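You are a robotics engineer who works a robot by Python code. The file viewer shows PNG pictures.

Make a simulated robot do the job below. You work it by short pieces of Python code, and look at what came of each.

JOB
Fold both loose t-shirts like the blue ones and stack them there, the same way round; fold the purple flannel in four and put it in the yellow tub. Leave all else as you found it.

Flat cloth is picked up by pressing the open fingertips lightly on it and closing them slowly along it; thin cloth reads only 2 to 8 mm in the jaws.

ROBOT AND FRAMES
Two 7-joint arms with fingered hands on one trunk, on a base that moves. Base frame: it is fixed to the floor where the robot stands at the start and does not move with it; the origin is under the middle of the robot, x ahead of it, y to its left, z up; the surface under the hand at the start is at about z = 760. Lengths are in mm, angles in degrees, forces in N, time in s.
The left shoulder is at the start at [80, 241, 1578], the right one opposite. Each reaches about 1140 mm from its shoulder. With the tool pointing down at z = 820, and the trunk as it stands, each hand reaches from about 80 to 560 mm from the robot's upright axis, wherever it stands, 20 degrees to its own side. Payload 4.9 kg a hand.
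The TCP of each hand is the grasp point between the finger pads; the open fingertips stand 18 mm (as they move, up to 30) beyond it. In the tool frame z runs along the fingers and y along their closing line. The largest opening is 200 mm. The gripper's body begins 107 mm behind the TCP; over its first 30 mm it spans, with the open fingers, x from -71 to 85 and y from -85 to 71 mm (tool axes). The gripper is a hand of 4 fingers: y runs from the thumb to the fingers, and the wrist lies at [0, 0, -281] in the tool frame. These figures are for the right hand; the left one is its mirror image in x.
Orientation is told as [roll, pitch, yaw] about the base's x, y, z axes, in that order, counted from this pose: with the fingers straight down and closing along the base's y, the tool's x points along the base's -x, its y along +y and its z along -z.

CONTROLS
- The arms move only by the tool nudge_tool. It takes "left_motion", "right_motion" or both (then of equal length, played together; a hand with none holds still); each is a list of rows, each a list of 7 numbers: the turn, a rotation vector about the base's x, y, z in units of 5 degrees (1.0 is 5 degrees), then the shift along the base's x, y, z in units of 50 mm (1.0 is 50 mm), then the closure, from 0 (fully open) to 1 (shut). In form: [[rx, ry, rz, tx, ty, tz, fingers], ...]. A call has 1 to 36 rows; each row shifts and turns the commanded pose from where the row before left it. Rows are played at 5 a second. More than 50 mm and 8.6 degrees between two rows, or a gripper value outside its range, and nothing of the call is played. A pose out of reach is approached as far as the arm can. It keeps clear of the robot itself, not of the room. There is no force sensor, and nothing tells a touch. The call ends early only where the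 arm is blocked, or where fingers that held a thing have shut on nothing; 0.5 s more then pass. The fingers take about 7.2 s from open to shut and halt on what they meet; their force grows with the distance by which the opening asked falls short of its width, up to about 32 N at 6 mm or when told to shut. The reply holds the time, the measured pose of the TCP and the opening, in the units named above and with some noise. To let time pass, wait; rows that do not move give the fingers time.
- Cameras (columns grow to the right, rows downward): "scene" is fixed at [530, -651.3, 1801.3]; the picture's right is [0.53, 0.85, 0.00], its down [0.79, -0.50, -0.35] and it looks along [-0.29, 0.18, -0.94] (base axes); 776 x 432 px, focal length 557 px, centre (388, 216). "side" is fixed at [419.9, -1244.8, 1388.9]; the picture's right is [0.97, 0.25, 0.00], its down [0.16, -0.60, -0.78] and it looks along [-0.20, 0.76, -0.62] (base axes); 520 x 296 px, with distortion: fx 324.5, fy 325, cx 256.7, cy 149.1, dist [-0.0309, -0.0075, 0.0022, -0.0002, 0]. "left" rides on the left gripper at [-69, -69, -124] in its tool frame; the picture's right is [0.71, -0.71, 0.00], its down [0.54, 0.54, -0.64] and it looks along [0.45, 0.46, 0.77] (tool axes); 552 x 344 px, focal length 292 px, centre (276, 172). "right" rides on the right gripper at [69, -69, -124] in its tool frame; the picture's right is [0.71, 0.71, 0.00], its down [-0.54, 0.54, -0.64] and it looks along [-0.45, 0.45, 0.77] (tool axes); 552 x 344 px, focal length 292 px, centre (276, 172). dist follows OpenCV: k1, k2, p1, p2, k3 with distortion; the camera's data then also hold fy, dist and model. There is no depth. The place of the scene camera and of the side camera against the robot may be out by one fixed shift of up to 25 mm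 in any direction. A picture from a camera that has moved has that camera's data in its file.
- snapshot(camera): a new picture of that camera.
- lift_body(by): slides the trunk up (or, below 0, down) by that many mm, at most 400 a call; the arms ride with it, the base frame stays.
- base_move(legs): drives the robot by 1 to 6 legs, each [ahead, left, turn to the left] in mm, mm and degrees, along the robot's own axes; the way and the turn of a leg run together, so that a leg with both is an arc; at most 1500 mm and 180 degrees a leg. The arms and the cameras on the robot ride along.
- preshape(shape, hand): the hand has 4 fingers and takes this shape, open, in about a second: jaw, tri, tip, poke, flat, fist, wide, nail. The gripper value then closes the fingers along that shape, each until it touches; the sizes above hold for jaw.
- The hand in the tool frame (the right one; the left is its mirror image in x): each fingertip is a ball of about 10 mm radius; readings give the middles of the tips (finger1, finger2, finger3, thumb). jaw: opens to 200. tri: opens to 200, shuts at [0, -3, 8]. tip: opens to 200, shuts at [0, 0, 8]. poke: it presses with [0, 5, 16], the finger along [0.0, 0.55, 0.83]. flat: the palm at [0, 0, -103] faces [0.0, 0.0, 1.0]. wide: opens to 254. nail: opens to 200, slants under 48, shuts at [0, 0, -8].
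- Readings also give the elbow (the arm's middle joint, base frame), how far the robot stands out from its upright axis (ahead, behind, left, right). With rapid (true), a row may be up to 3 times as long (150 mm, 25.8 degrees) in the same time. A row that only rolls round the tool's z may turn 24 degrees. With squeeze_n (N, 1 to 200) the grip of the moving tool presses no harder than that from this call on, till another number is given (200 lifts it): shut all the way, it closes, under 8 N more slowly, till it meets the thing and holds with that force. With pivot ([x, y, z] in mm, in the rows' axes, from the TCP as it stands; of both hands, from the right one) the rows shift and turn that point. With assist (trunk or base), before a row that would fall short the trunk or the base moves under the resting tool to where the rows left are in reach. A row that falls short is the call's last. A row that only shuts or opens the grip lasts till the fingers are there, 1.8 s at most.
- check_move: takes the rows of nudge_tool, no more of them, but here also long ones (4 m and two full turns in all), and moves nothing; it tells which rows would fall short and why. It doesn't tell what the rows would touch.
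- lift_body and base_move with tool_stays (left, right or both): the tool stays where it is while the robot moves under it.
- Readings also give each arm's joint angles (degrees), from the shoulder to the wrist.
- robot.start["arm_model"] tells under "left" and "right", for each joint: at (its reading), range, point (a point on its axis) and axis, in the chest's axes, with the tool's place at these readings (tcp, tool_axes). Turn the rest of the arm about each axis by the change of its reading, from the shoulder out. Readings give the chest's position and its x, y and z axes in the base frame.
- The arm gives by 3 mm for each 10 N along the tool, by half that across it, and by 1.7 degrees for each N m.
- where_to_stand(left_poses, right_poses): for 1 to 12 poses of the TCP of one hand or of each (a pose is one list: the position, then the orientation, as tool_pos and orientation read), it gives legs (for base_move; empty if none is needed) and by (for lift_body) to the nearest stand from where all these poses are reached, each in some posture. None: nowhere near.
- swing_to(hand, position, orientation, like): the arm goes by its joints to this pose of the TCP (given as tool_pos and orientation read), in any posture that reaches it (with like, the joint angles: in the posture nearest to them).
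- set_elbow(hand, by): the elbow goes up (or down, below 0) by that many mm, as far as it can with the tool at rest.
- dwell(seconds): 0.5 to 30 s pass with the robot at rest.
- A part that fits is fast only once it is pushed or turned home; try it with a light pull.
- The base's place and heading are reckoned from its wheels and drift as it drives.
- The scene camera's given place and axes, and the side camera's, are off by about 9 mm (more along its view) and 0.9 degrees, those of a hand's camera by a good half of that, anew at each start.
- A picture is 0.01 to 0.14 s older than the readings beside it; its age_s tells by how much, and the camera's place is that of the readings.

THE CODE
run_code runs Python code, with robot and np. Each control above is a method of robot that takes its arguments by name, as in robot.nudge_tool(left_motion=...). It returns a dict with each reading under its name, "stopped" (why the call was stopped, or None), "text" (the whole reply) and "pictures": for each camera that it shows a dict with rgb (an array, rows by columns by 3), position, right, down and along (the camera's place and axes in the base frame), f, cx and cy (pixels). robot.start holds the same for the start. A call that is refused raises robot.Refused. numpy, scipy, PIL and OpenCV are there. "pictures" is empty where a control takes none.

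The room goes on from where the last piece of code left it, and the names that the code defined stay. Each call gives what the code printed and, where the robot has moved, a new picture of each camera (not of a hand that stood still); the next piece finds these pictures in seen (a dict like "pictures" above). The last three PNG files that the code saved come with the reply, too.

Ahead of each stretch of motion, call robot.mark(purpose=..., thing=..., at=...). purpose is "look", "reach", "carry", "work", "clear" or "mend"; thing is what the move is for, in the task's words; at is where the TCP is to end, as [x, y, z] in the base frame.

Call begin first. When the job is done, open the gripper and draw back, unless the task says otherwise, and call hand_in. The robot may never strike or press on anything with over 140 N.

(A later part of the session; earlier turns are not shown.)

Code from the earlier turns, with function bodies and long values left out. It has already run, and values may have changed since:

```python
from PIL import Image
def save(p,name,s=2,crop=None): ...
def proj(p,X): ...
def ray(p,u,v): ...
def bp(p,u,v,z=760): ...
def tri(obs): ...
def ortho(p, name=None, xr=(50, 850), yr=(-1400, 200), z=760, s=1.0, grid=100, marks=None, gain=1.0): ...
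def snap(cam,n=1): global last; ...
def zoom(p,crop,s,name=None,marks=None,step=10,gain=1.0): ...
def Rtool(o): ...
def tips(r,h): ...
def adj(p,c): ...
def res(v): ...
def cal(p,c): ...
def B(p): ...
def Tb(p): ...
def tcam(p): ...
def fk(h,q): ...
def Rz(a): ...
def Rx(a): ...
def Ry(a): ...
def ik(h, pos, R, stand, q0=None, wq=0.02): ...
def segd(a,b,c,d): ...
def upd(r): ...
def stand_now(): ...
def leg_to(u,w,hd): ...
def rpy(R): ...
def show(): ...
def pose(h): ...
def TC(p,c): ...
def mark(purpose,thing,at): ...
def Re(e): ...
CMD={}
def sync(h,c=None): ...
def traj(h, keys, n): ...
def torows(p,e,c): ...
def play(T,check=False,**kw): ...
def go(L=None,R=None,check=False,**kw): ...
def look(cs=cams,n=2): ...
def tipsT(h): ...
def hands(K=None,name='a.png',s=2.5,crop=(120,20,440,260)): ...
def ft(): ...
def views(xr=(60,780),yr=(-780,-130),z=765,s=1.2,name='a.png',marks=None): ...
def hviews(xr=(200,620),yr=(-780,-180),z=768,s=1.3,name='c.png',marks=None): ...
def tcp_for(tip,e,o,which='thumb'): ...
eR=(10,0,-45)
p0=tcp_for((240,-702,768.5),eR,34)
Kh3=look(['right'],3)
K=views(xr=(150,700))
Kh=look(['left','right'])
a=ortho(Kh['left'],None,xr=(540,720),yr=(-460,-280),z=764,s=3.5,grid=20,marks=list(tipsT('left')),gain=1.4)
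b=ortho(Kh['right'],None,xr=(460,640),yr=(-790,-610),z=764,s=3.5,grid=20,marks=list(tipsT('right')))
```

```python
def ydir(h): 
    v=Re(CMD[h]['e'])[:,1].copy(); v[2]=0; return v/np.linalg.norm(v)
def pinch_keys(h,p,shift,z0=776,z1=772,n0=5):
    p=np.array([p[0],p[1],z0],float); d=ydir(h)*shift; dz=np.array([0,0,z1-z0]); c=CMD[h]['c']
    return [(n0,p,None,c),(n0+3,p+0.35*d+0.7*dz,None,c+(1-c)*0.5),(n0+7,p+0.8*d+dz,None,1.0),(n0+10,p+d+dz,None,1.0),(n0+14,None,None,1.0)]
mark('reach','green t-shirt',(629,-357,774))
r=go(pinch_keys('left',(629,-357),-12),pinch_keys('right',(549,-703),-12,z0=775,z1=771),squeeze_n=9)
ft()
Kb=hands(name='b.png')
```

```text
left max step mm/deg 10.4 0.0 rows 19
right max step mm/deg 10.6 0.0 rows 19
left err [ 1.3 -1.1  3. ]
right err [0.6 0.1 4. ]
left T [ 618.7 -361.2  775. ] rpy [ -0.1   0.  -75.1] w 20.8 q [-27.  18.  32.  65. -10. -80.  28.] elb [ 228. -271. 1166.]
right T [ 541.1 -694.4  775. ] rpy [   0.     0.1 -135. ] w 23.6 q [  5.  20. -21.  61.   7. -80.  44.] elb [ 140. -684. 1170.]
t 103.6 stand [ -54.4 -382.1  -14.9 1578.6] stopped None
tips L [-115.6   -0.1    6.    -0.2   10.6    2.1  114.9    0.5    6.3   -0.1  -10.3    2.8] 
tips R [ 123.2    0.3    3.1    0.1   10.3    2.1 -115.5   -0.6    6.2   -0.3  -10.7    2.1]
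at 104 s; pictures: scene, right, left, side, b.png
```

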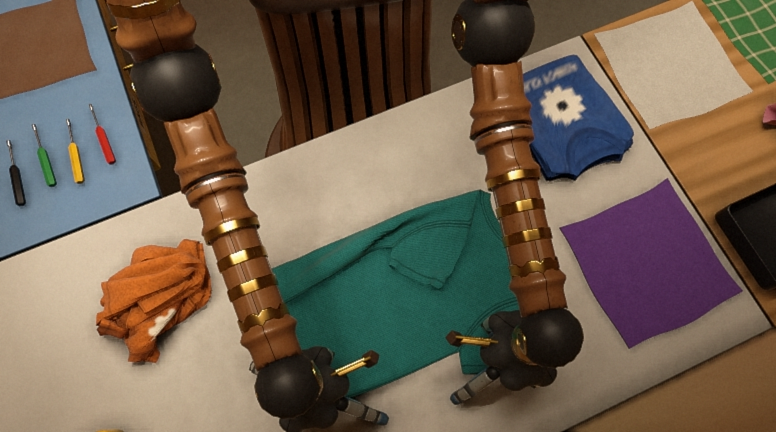

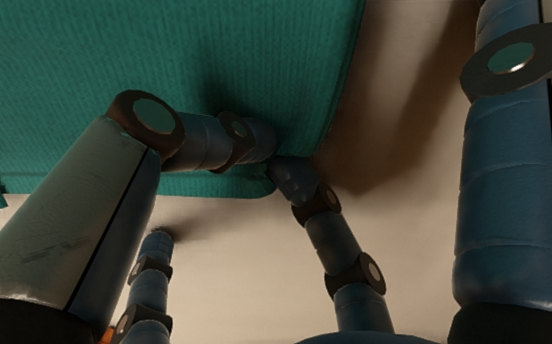

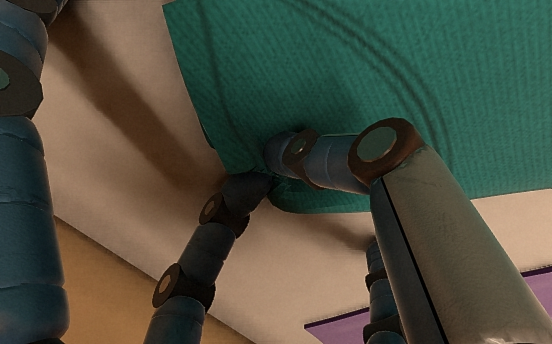

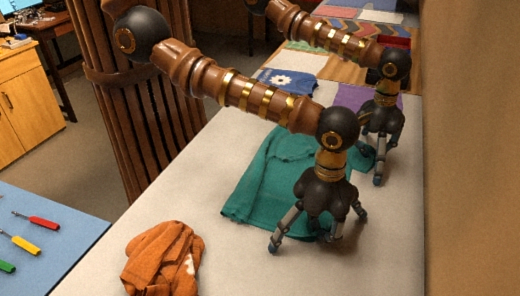

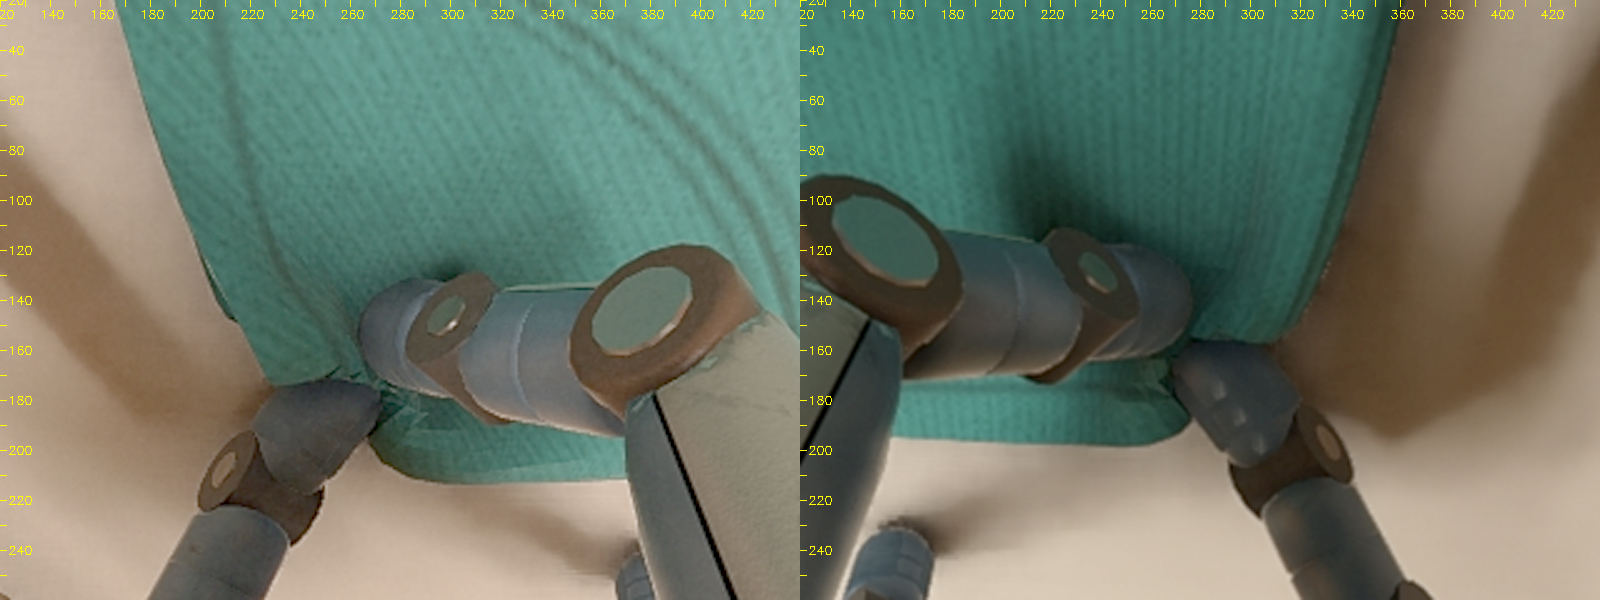

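```python
mark('work','green t-shirt',(375,-365,800))
r=go([(5,(612,-361,805),None,None)],[(5,(535,-698,795),None,None)])
ft()
Kb=hands(name='b.png')
K=views(xr=(150,700))
```

```text
left max step mm/deg 9.9 0.0 rows 5
right max step mm/deg 7.4 0.0 rows 5
left err [ 0.8 -0.5 -0.2]
right err [ 0.  -0.   1.2]
left T [ 612.8 -361.5  804.8] rpy [ -0.1   0.1 -75.1] w 18.0 q [-29.  16.  32.  72.  -9. -86.  28.] elb [ 214. -265. 1159.]
right T [ 535.  -698.   796.2] rpy [   0.     0.1 -135. ] w 16.8 q [  6.  18. -20.  67.   6. -84.  43.] elb [ 126. -683. 1164.]
t 105.2 stand [ -54.3 -382.2  -14.9 1578.5] stopped None
tips L [-115.6   -0.1    6.     0.     9.3    2.4  114.9    0.5    6.3   -0.2  -11.8    3.2] 
tips R [ 123.2    0.3    3.1    0.7    9.6    3.1 -115.5   -0.6    6.2    0.3  -12.4    4.5]
at 105 s; pictures: scene, right, left, side, b.png, a.png
```

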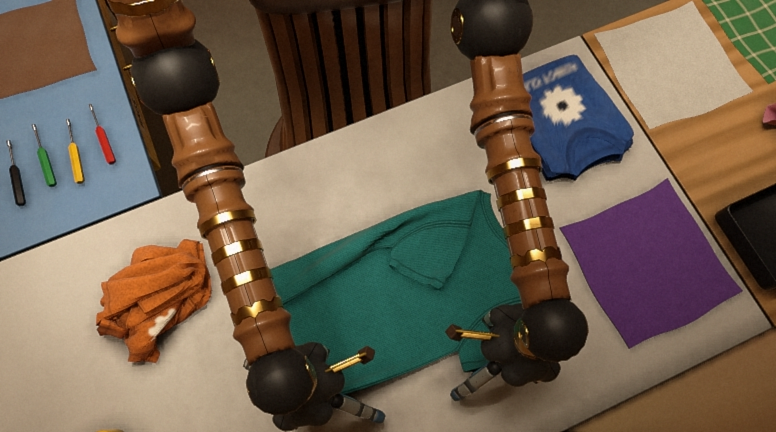

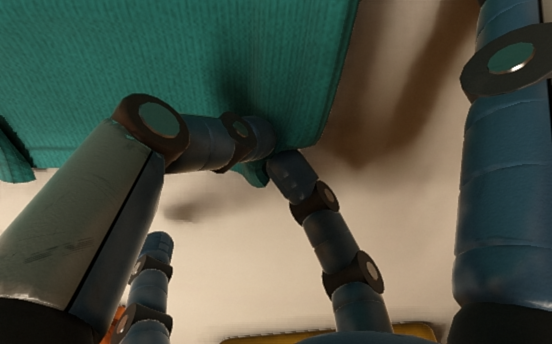

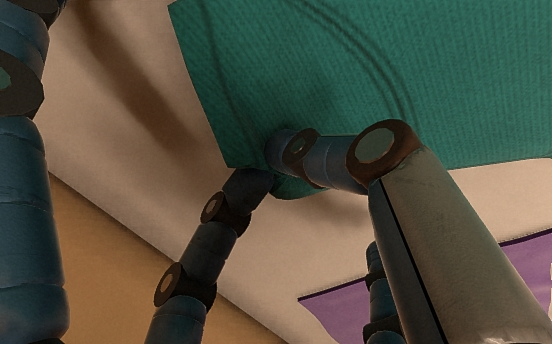

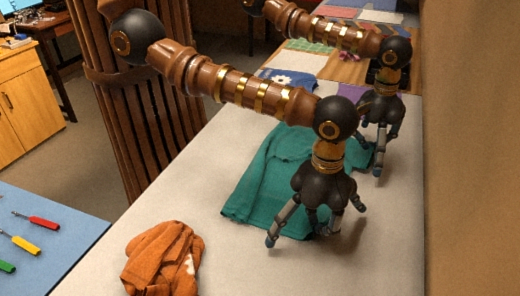

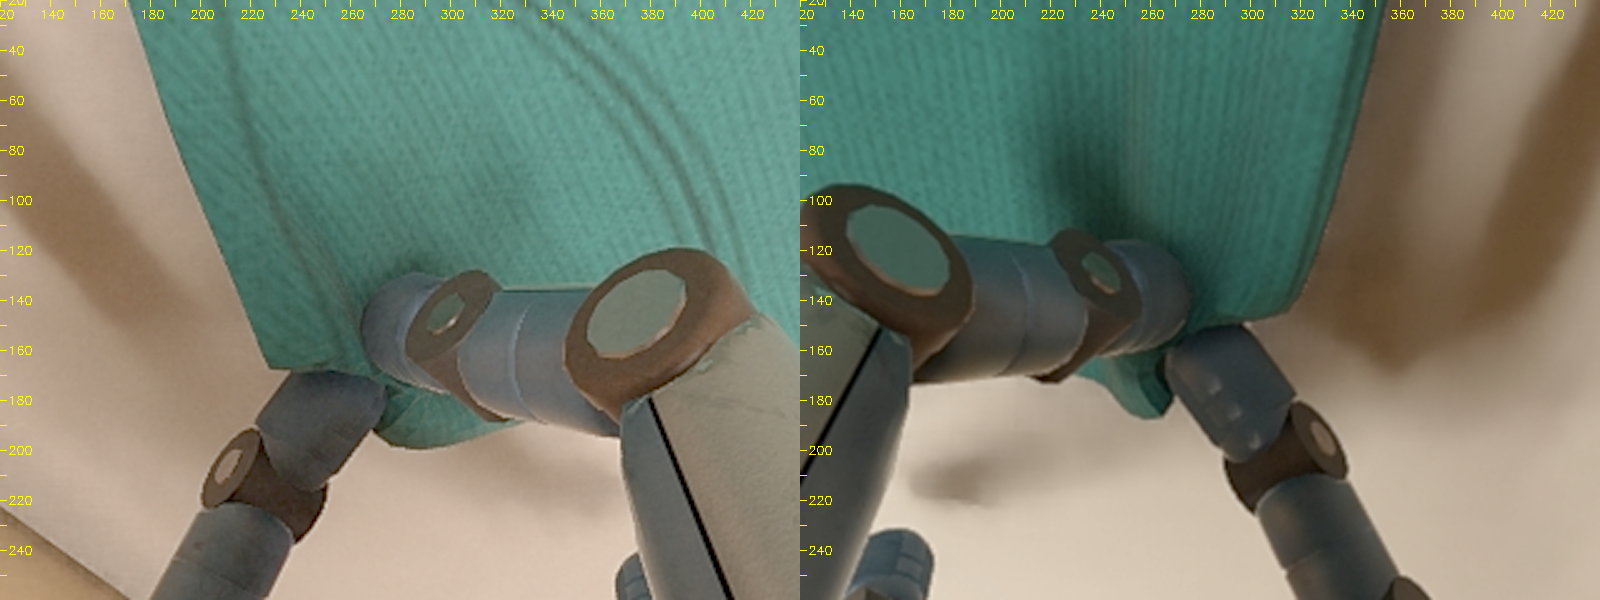

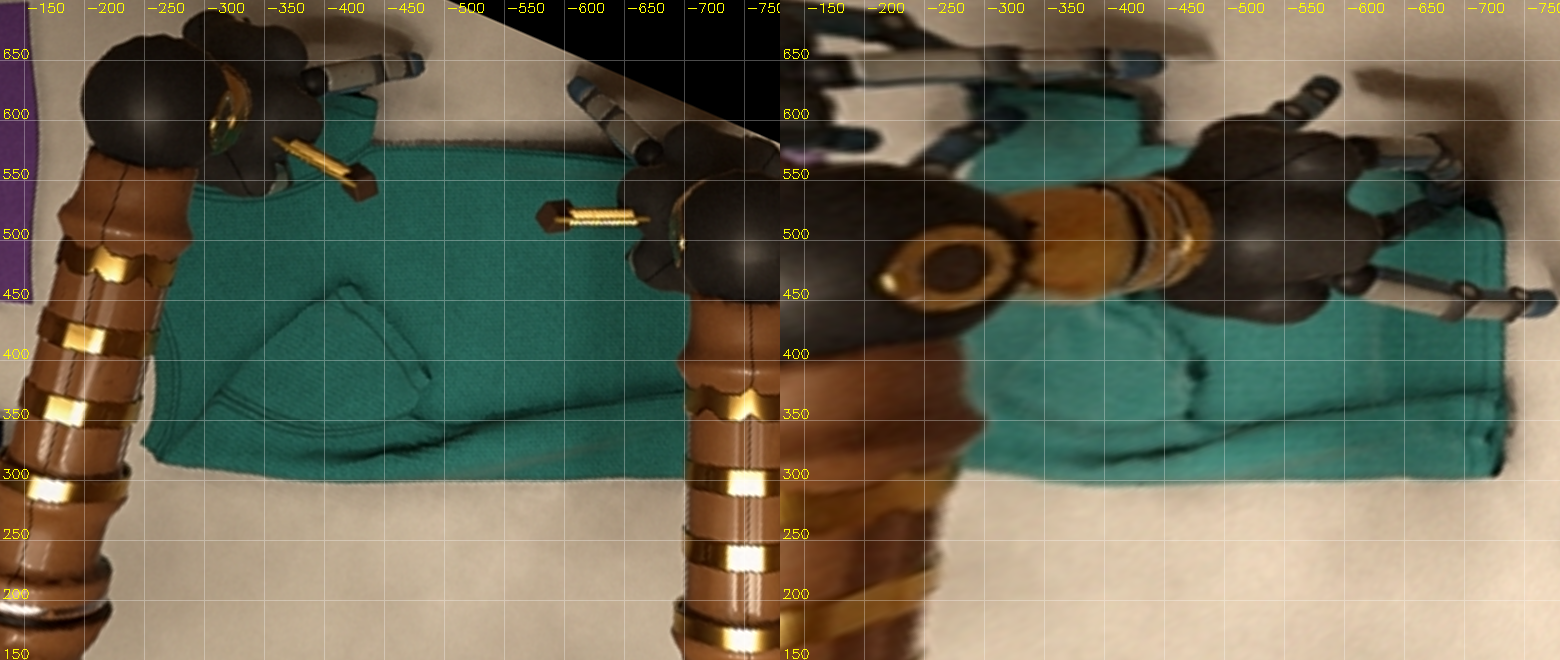

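```python
r=go([(5,(570,-362,852),(4,0,-80),None),(11,(497,-363,880),(12,0,-90),None),(16,(428,-364,856),(18,0,-99),None),(21,(382,-365,804),(22,0,-105),None)],
     [(5,(522,-704,804),(3,0,-120),None),(11,(497,-709,812),(15,0,-90),None),(16,(472,-711,805),(26,0,-62),None),(21,(456,-712,795),(32,0,-47),None)])
ft()
K=views(xr=(150,700))
Kh=hviews(z=768)
```

```text
left max step mm/deg 18.2 2.3 rows 21
right max step mm/deg 5.6 6.6 rows 21
left err [0.4 0.1 0.1]
right err [0.1 0.6 1.5]
left T [ 382.4 -364.9  804.1] rpy [  21.9   -0.1 -104.7] w 17.6 q [-48. -25.  13. 107.  -9. -66.  40.] elb [  22.  -30. 1157.]
right T [ 456.1 -711.4  796.5] rpy [ 32.2   0.  -47.5] w 15.6 q [ 23.  -2. -12.  85.  31. -72. -75.] elb [ -19. -642. 1131.]
t 109.9 stand [ -54.3 -382.2  -14.9 1579. ] stopped None
tips L [-115.6   -0.1    6.    -0.2    8.8    3.   114.9    0.5    6.3   -0.2  -11.8    3.2] 
tips R [ 123.8    1.6    2.1    0.7    9.6    3.1 -115.5   -0.6    6.2    0.2  -11.     5. ]
at 110 s; pictures: scene, right, left, side, a.png, c.png
```

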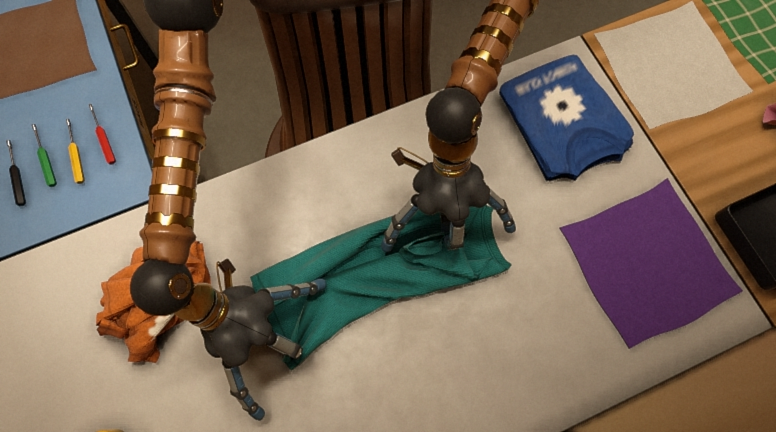

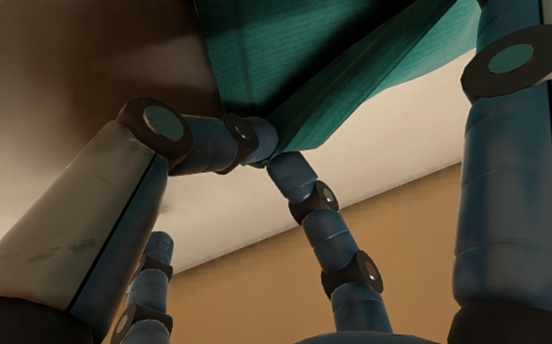

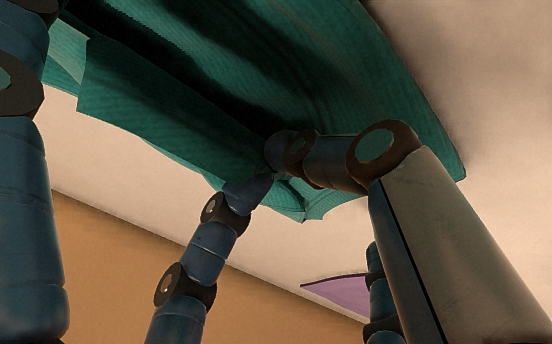

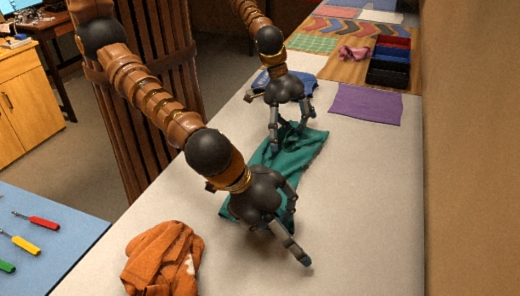

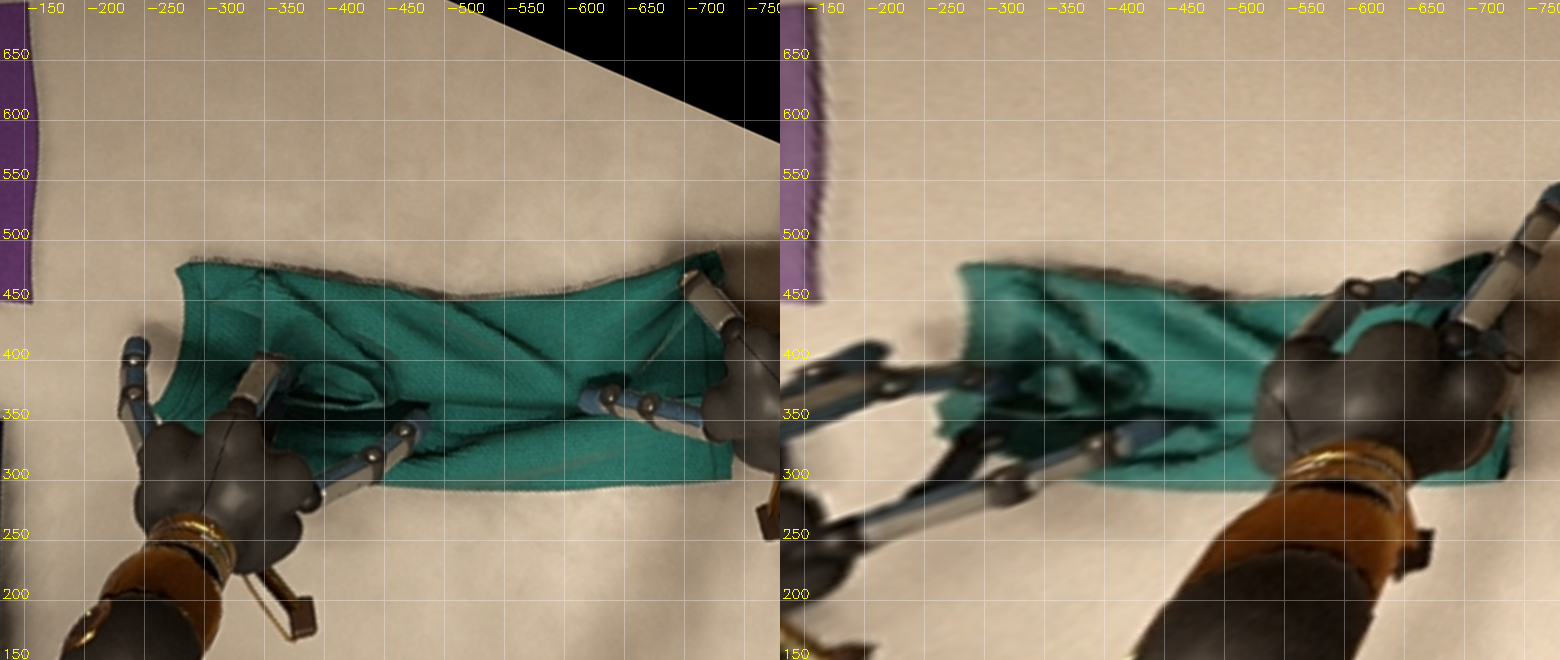

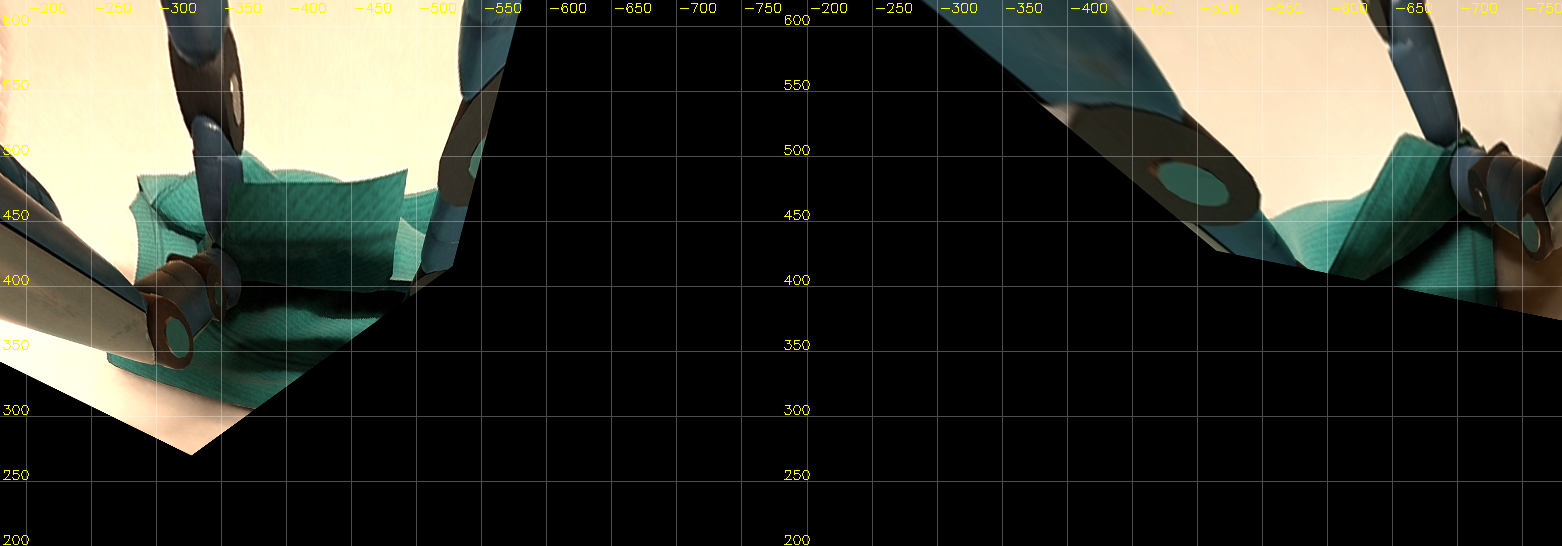

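```python
K=look(['scene','side'],4)
zoom(K['scene'],(240,170,540,390),5,'a.png',gain=1.8)
zoom(K['side'],(200,100,360,250),7,'b.png',gain=1.6)
zoom(Kh['left'],(0,0,552,260),3,'c.png',gain=2.2)
```

```text
at 110 s; pictures: a.png, b.png, c.png
```

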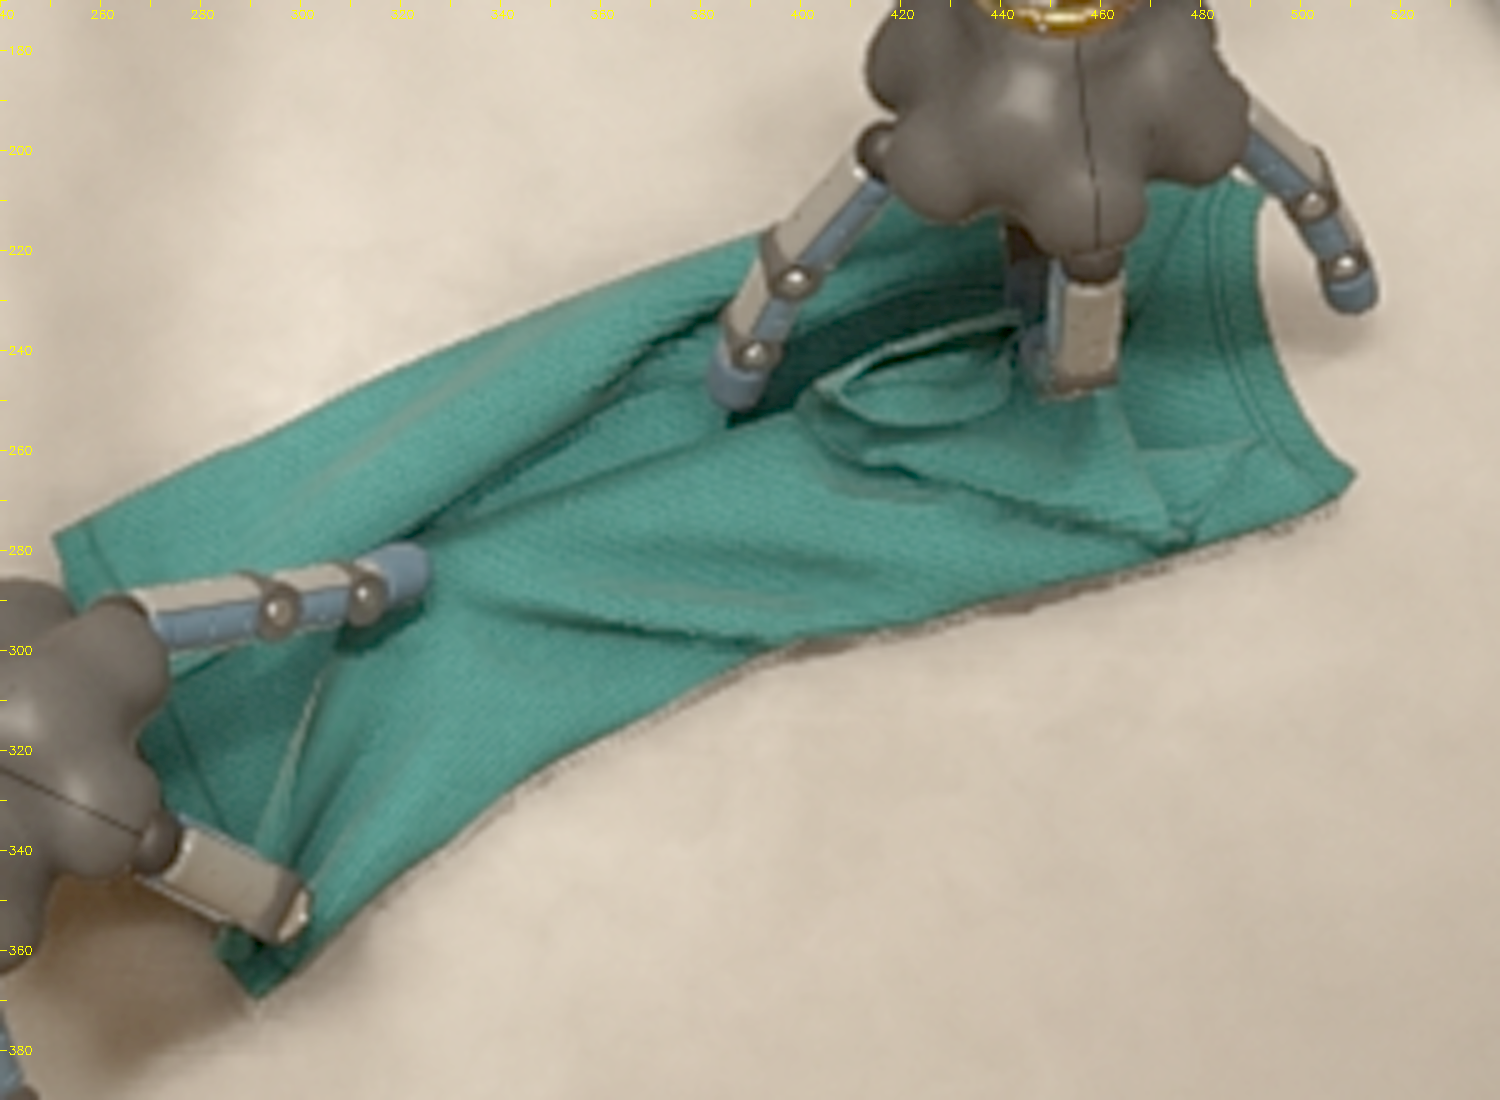

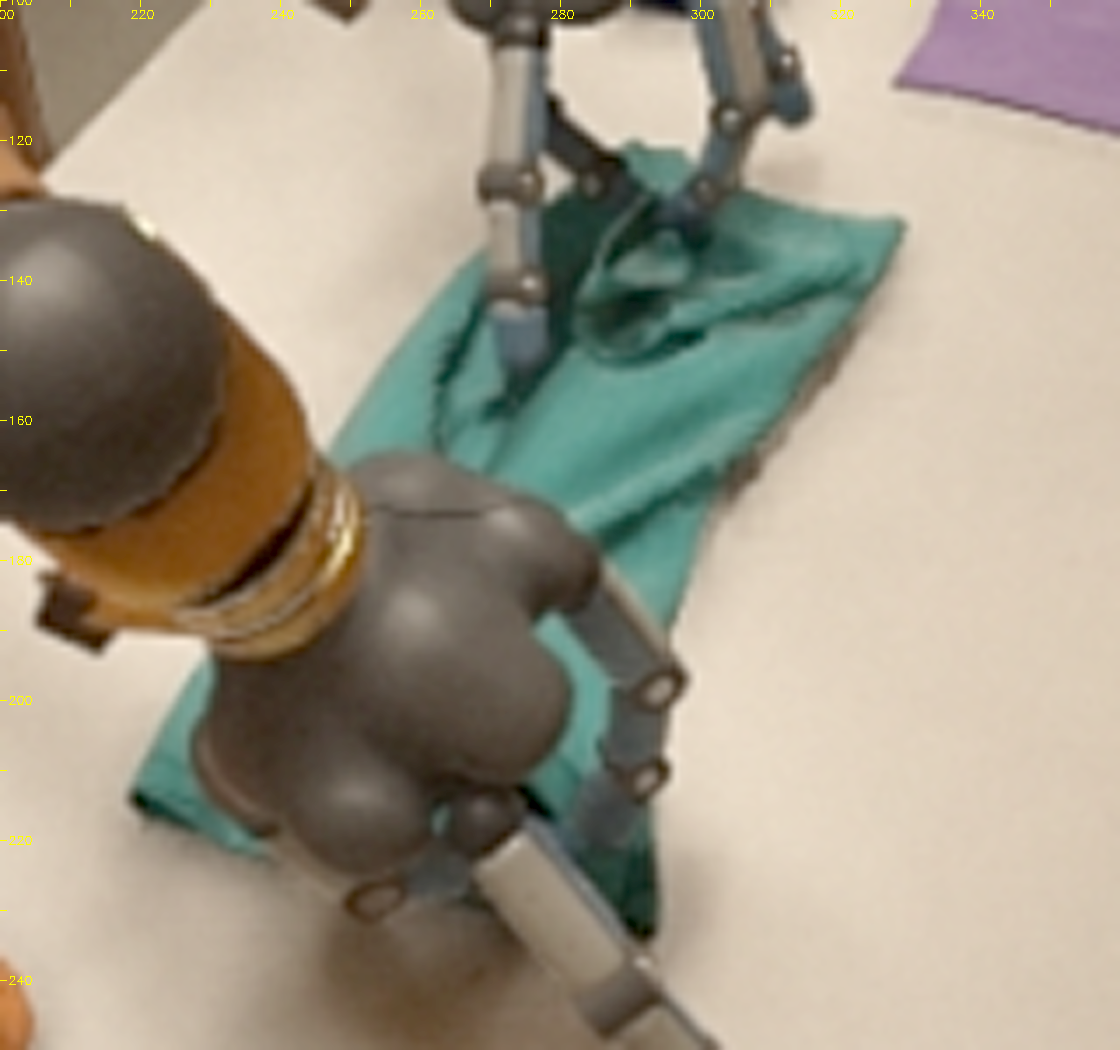

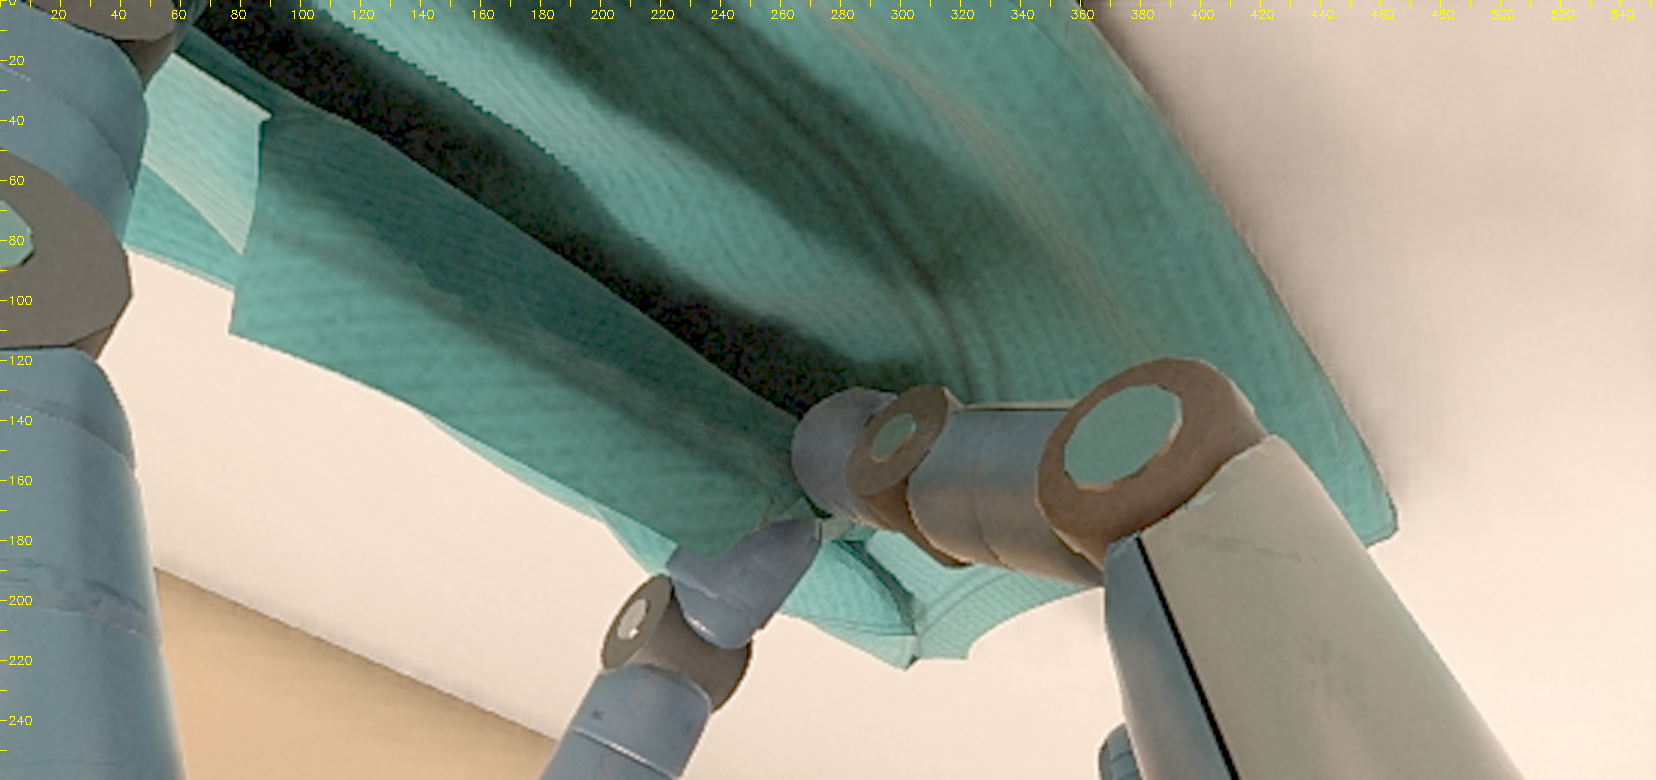

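```python
mark('mend','green t-shirt',(628,-355,792))
r=go([(5,(428,-364,850),(18,0,-99),None),(11,(497,-362,868),(12,0,-90),None),(16,(570,-359,842),(4,0,-80),None),(22,(628,-354,792),(0,0,-75),None)],
     [(5,(472,-709,808),(26,0,-62),None),(11,(497,-706,812),(15,0,-90),None),(16,(522,-703,804),(3,0,-120),None),(22,(548,-700,790),(0,0,-135),None)])
ft()
K=views(xr=(150,700))
zoom(K['scene'],(240,170,560,410),5,'b.png',gain=1.8)
Kh=hviews(z=766,xr=(280,700))
```

```text
left max step mm/deg 17.0 2.9 rows 22
right max step mm/deg 6.5 7.3 rows 22
left err [ 0.3 -0.2 -1.1]
right err [-0.7  0.1  0.9]
left T [ 628.3 -354.2  790.9] rpy [  0.2   0.2 -75. ] w 17.6 q [-28.  19.  34.  67. -11. -82.  26.] elb [ 229. -273. 1167.]
right T [ 547.3 -699.9  790.9] rpy [   0.     0.2 -134.8] w 15.6 q [  6.  20. -22.  64.   8. -82.  43.] elb [ 141. -689. 1172.]
t 114.8 stand [ -54.3 -382.2  -14.9 1579. ] stopped None
tips L [-115.6   -0.1    6.    -0.8    8.5    3.1  114.9    0.5    6.3   -0.2  -11.8    3.2] 
tips R [ 124.     0.3    3.8    0.7    9.6    3.1 -115.5   -0.6    6.2    0.2  -11.     5. ]
at 115 s; pictures: scene, right, left, side, a.png, b.png, c.png
```

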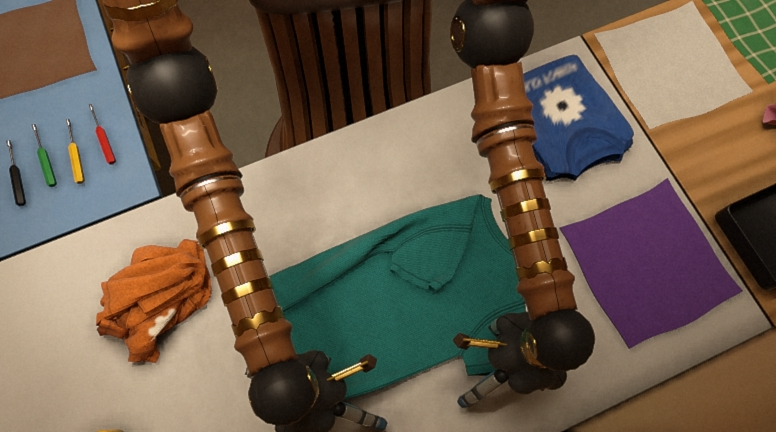

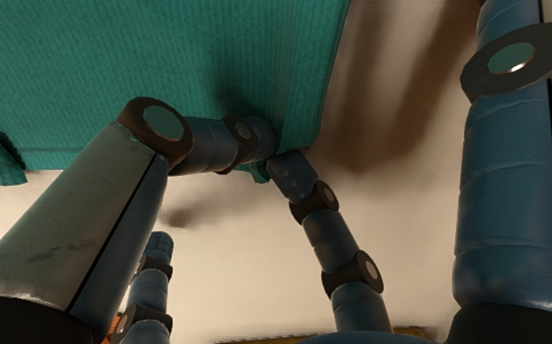

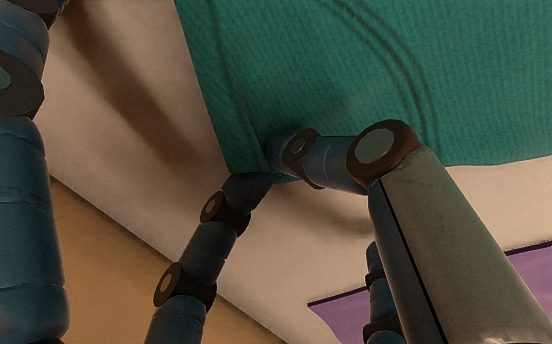

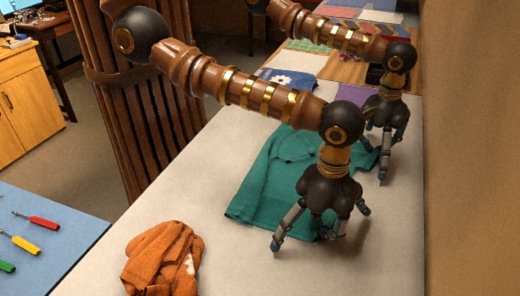

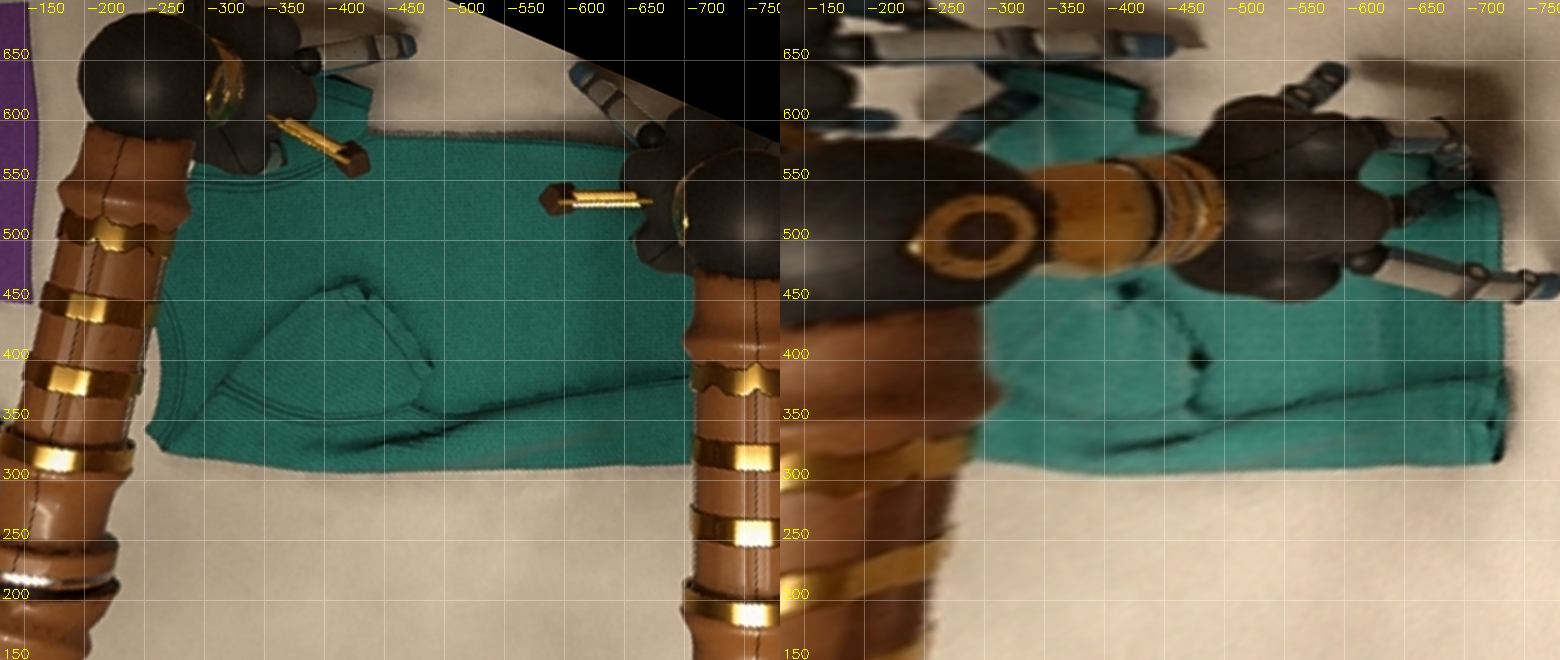

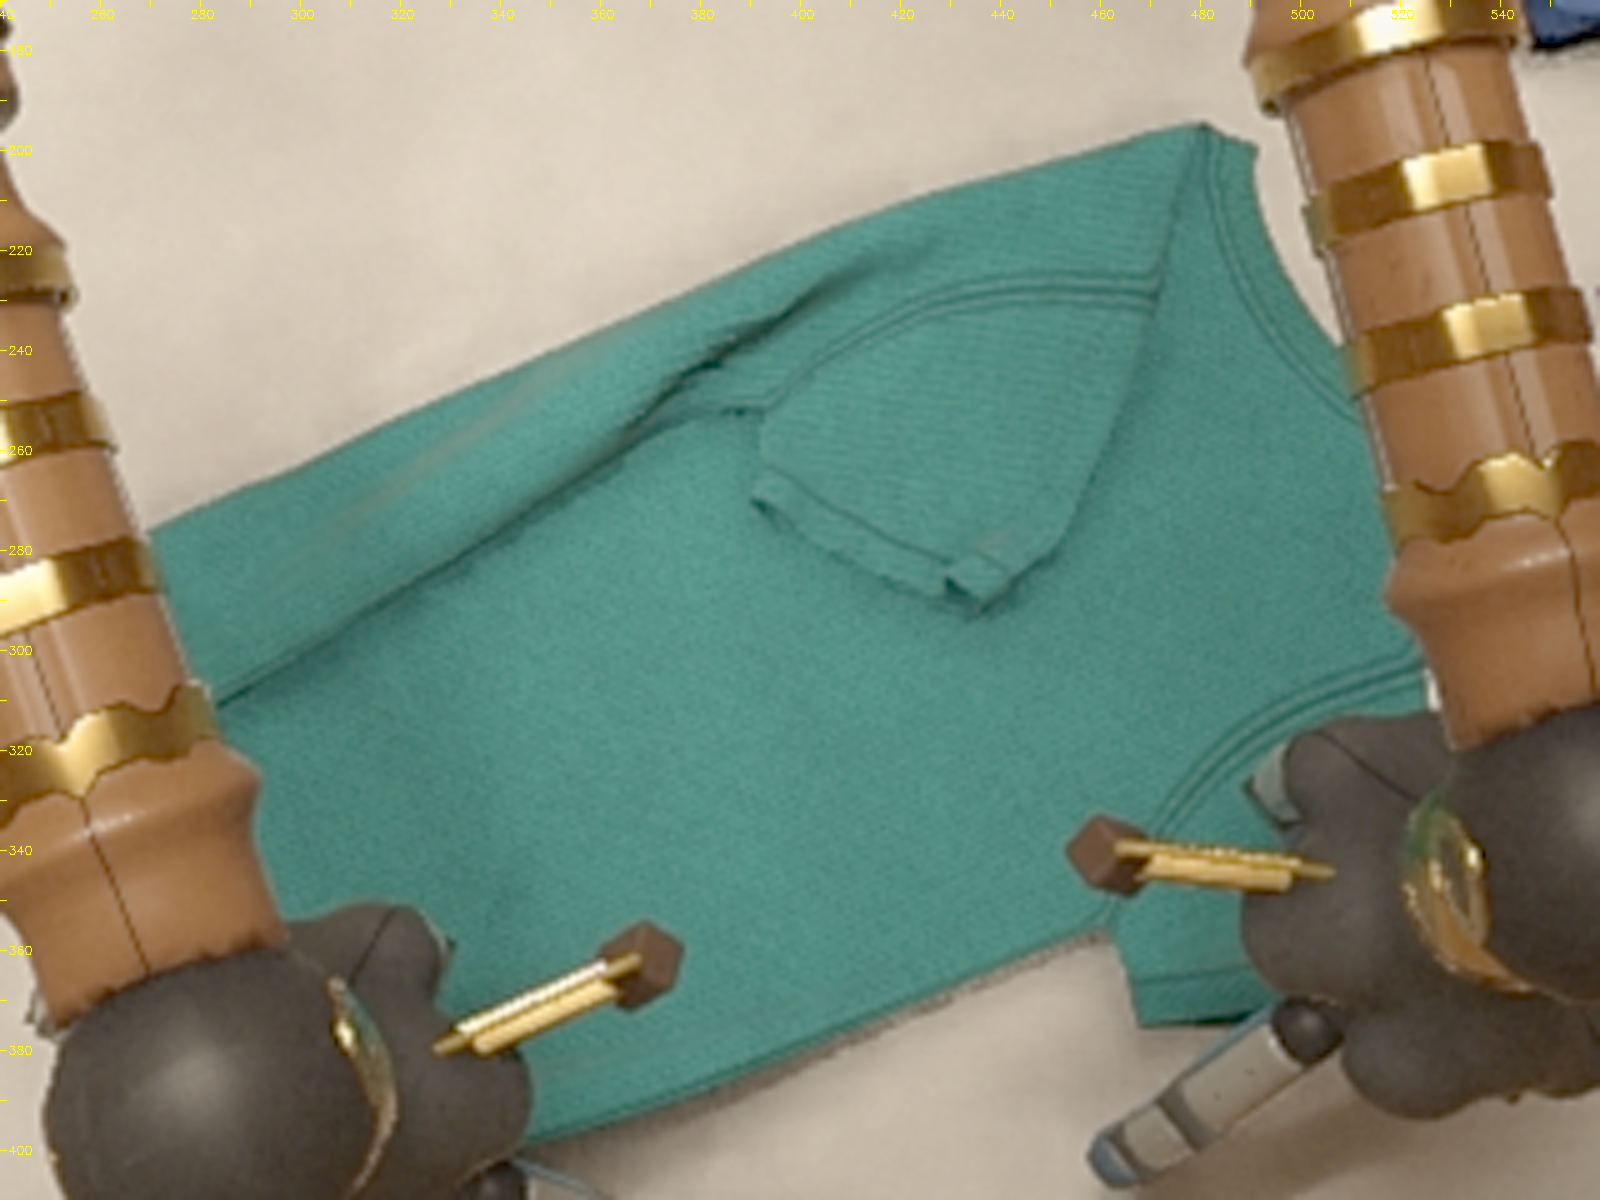

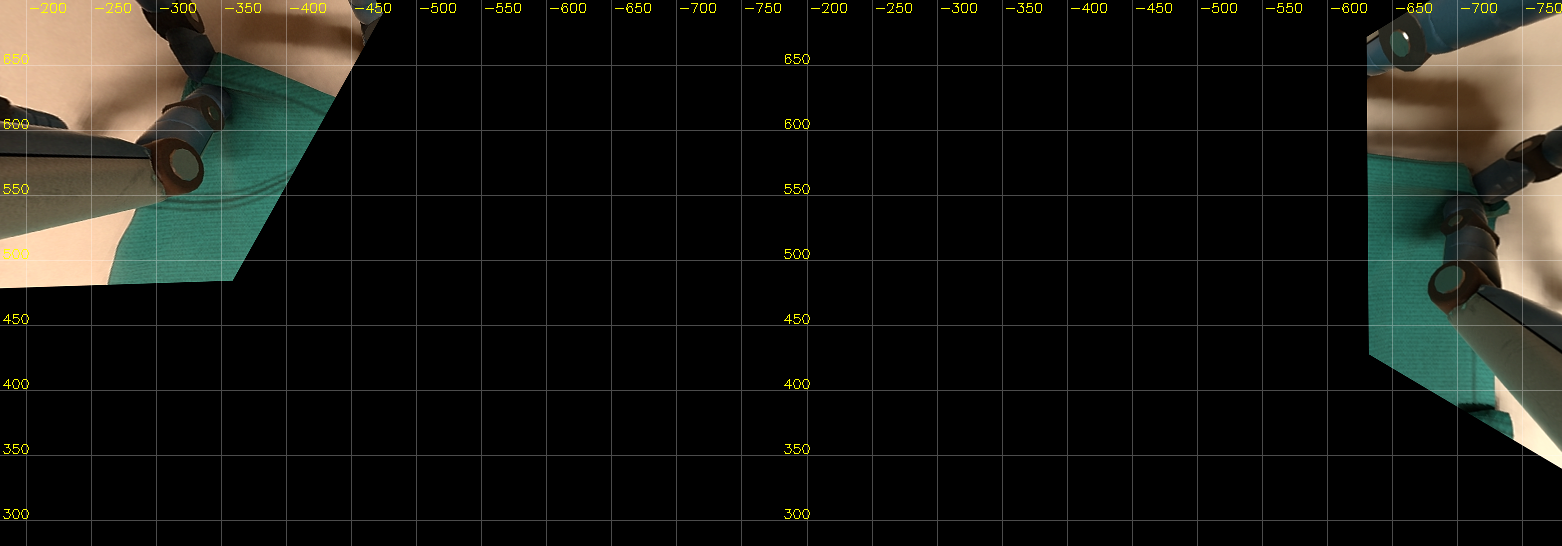

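```python
mark('work','green t-shirt',(388,-362,802))
r=go([(5,(580,-358,838),(3,0,-75),None),(11,(508,-361,862),(10,0,-75),None),(16,(440,-362,846),(16,0,-75),None)],
     [(5,(530,-699,799),(0,0,-132),None),(11,(506,-699,804),(2,0,-126),None),(16,(484,-700,801),(5,0,-120),None)])
ft()
K=views(xr=(150,700))
zoom(K['scene'],(240,170,560,410),5,'b.png',gain=1.8)
```

```text
left max step mm/deg 18.3 1.6 rows 16
right max step mm/deg 5.8 1.8 rows 16
left err [-0.   0.6 -0.9]
right err [ 0.2 -0.2  1.8]
left T [ 440.  -361.4  845.1] rpy [ 15.6   0.  -74.7] w 17.6 q [-48. -14.  20. 106.  -9. -85.  59.] elb [  64. -101. 1136.]
right T [ 484.2 -700.2  802.8] rpy [   4.9    0.  -119.9] w 15.6 q [ 12.   7. -23.  81.   1. -83.  26.] elb [  51. -664. 1141.]
t 118.4 stand [ -54.3 -382.2  -14.9 1579.2] stopped None
tips L [-115.6   -0.1    6.    -0.5    9.1    3.4  114.9    0.5    6.3   -0.2  -11.8    3.2] 
tips R [ 124.     0.3    3.8    0.7    9.6    3.1 -115.5   -0.6    6.2    0.2  -11.     5. ]
at 121 s; pictures: scene, right, left, side, a.png, b.png
```

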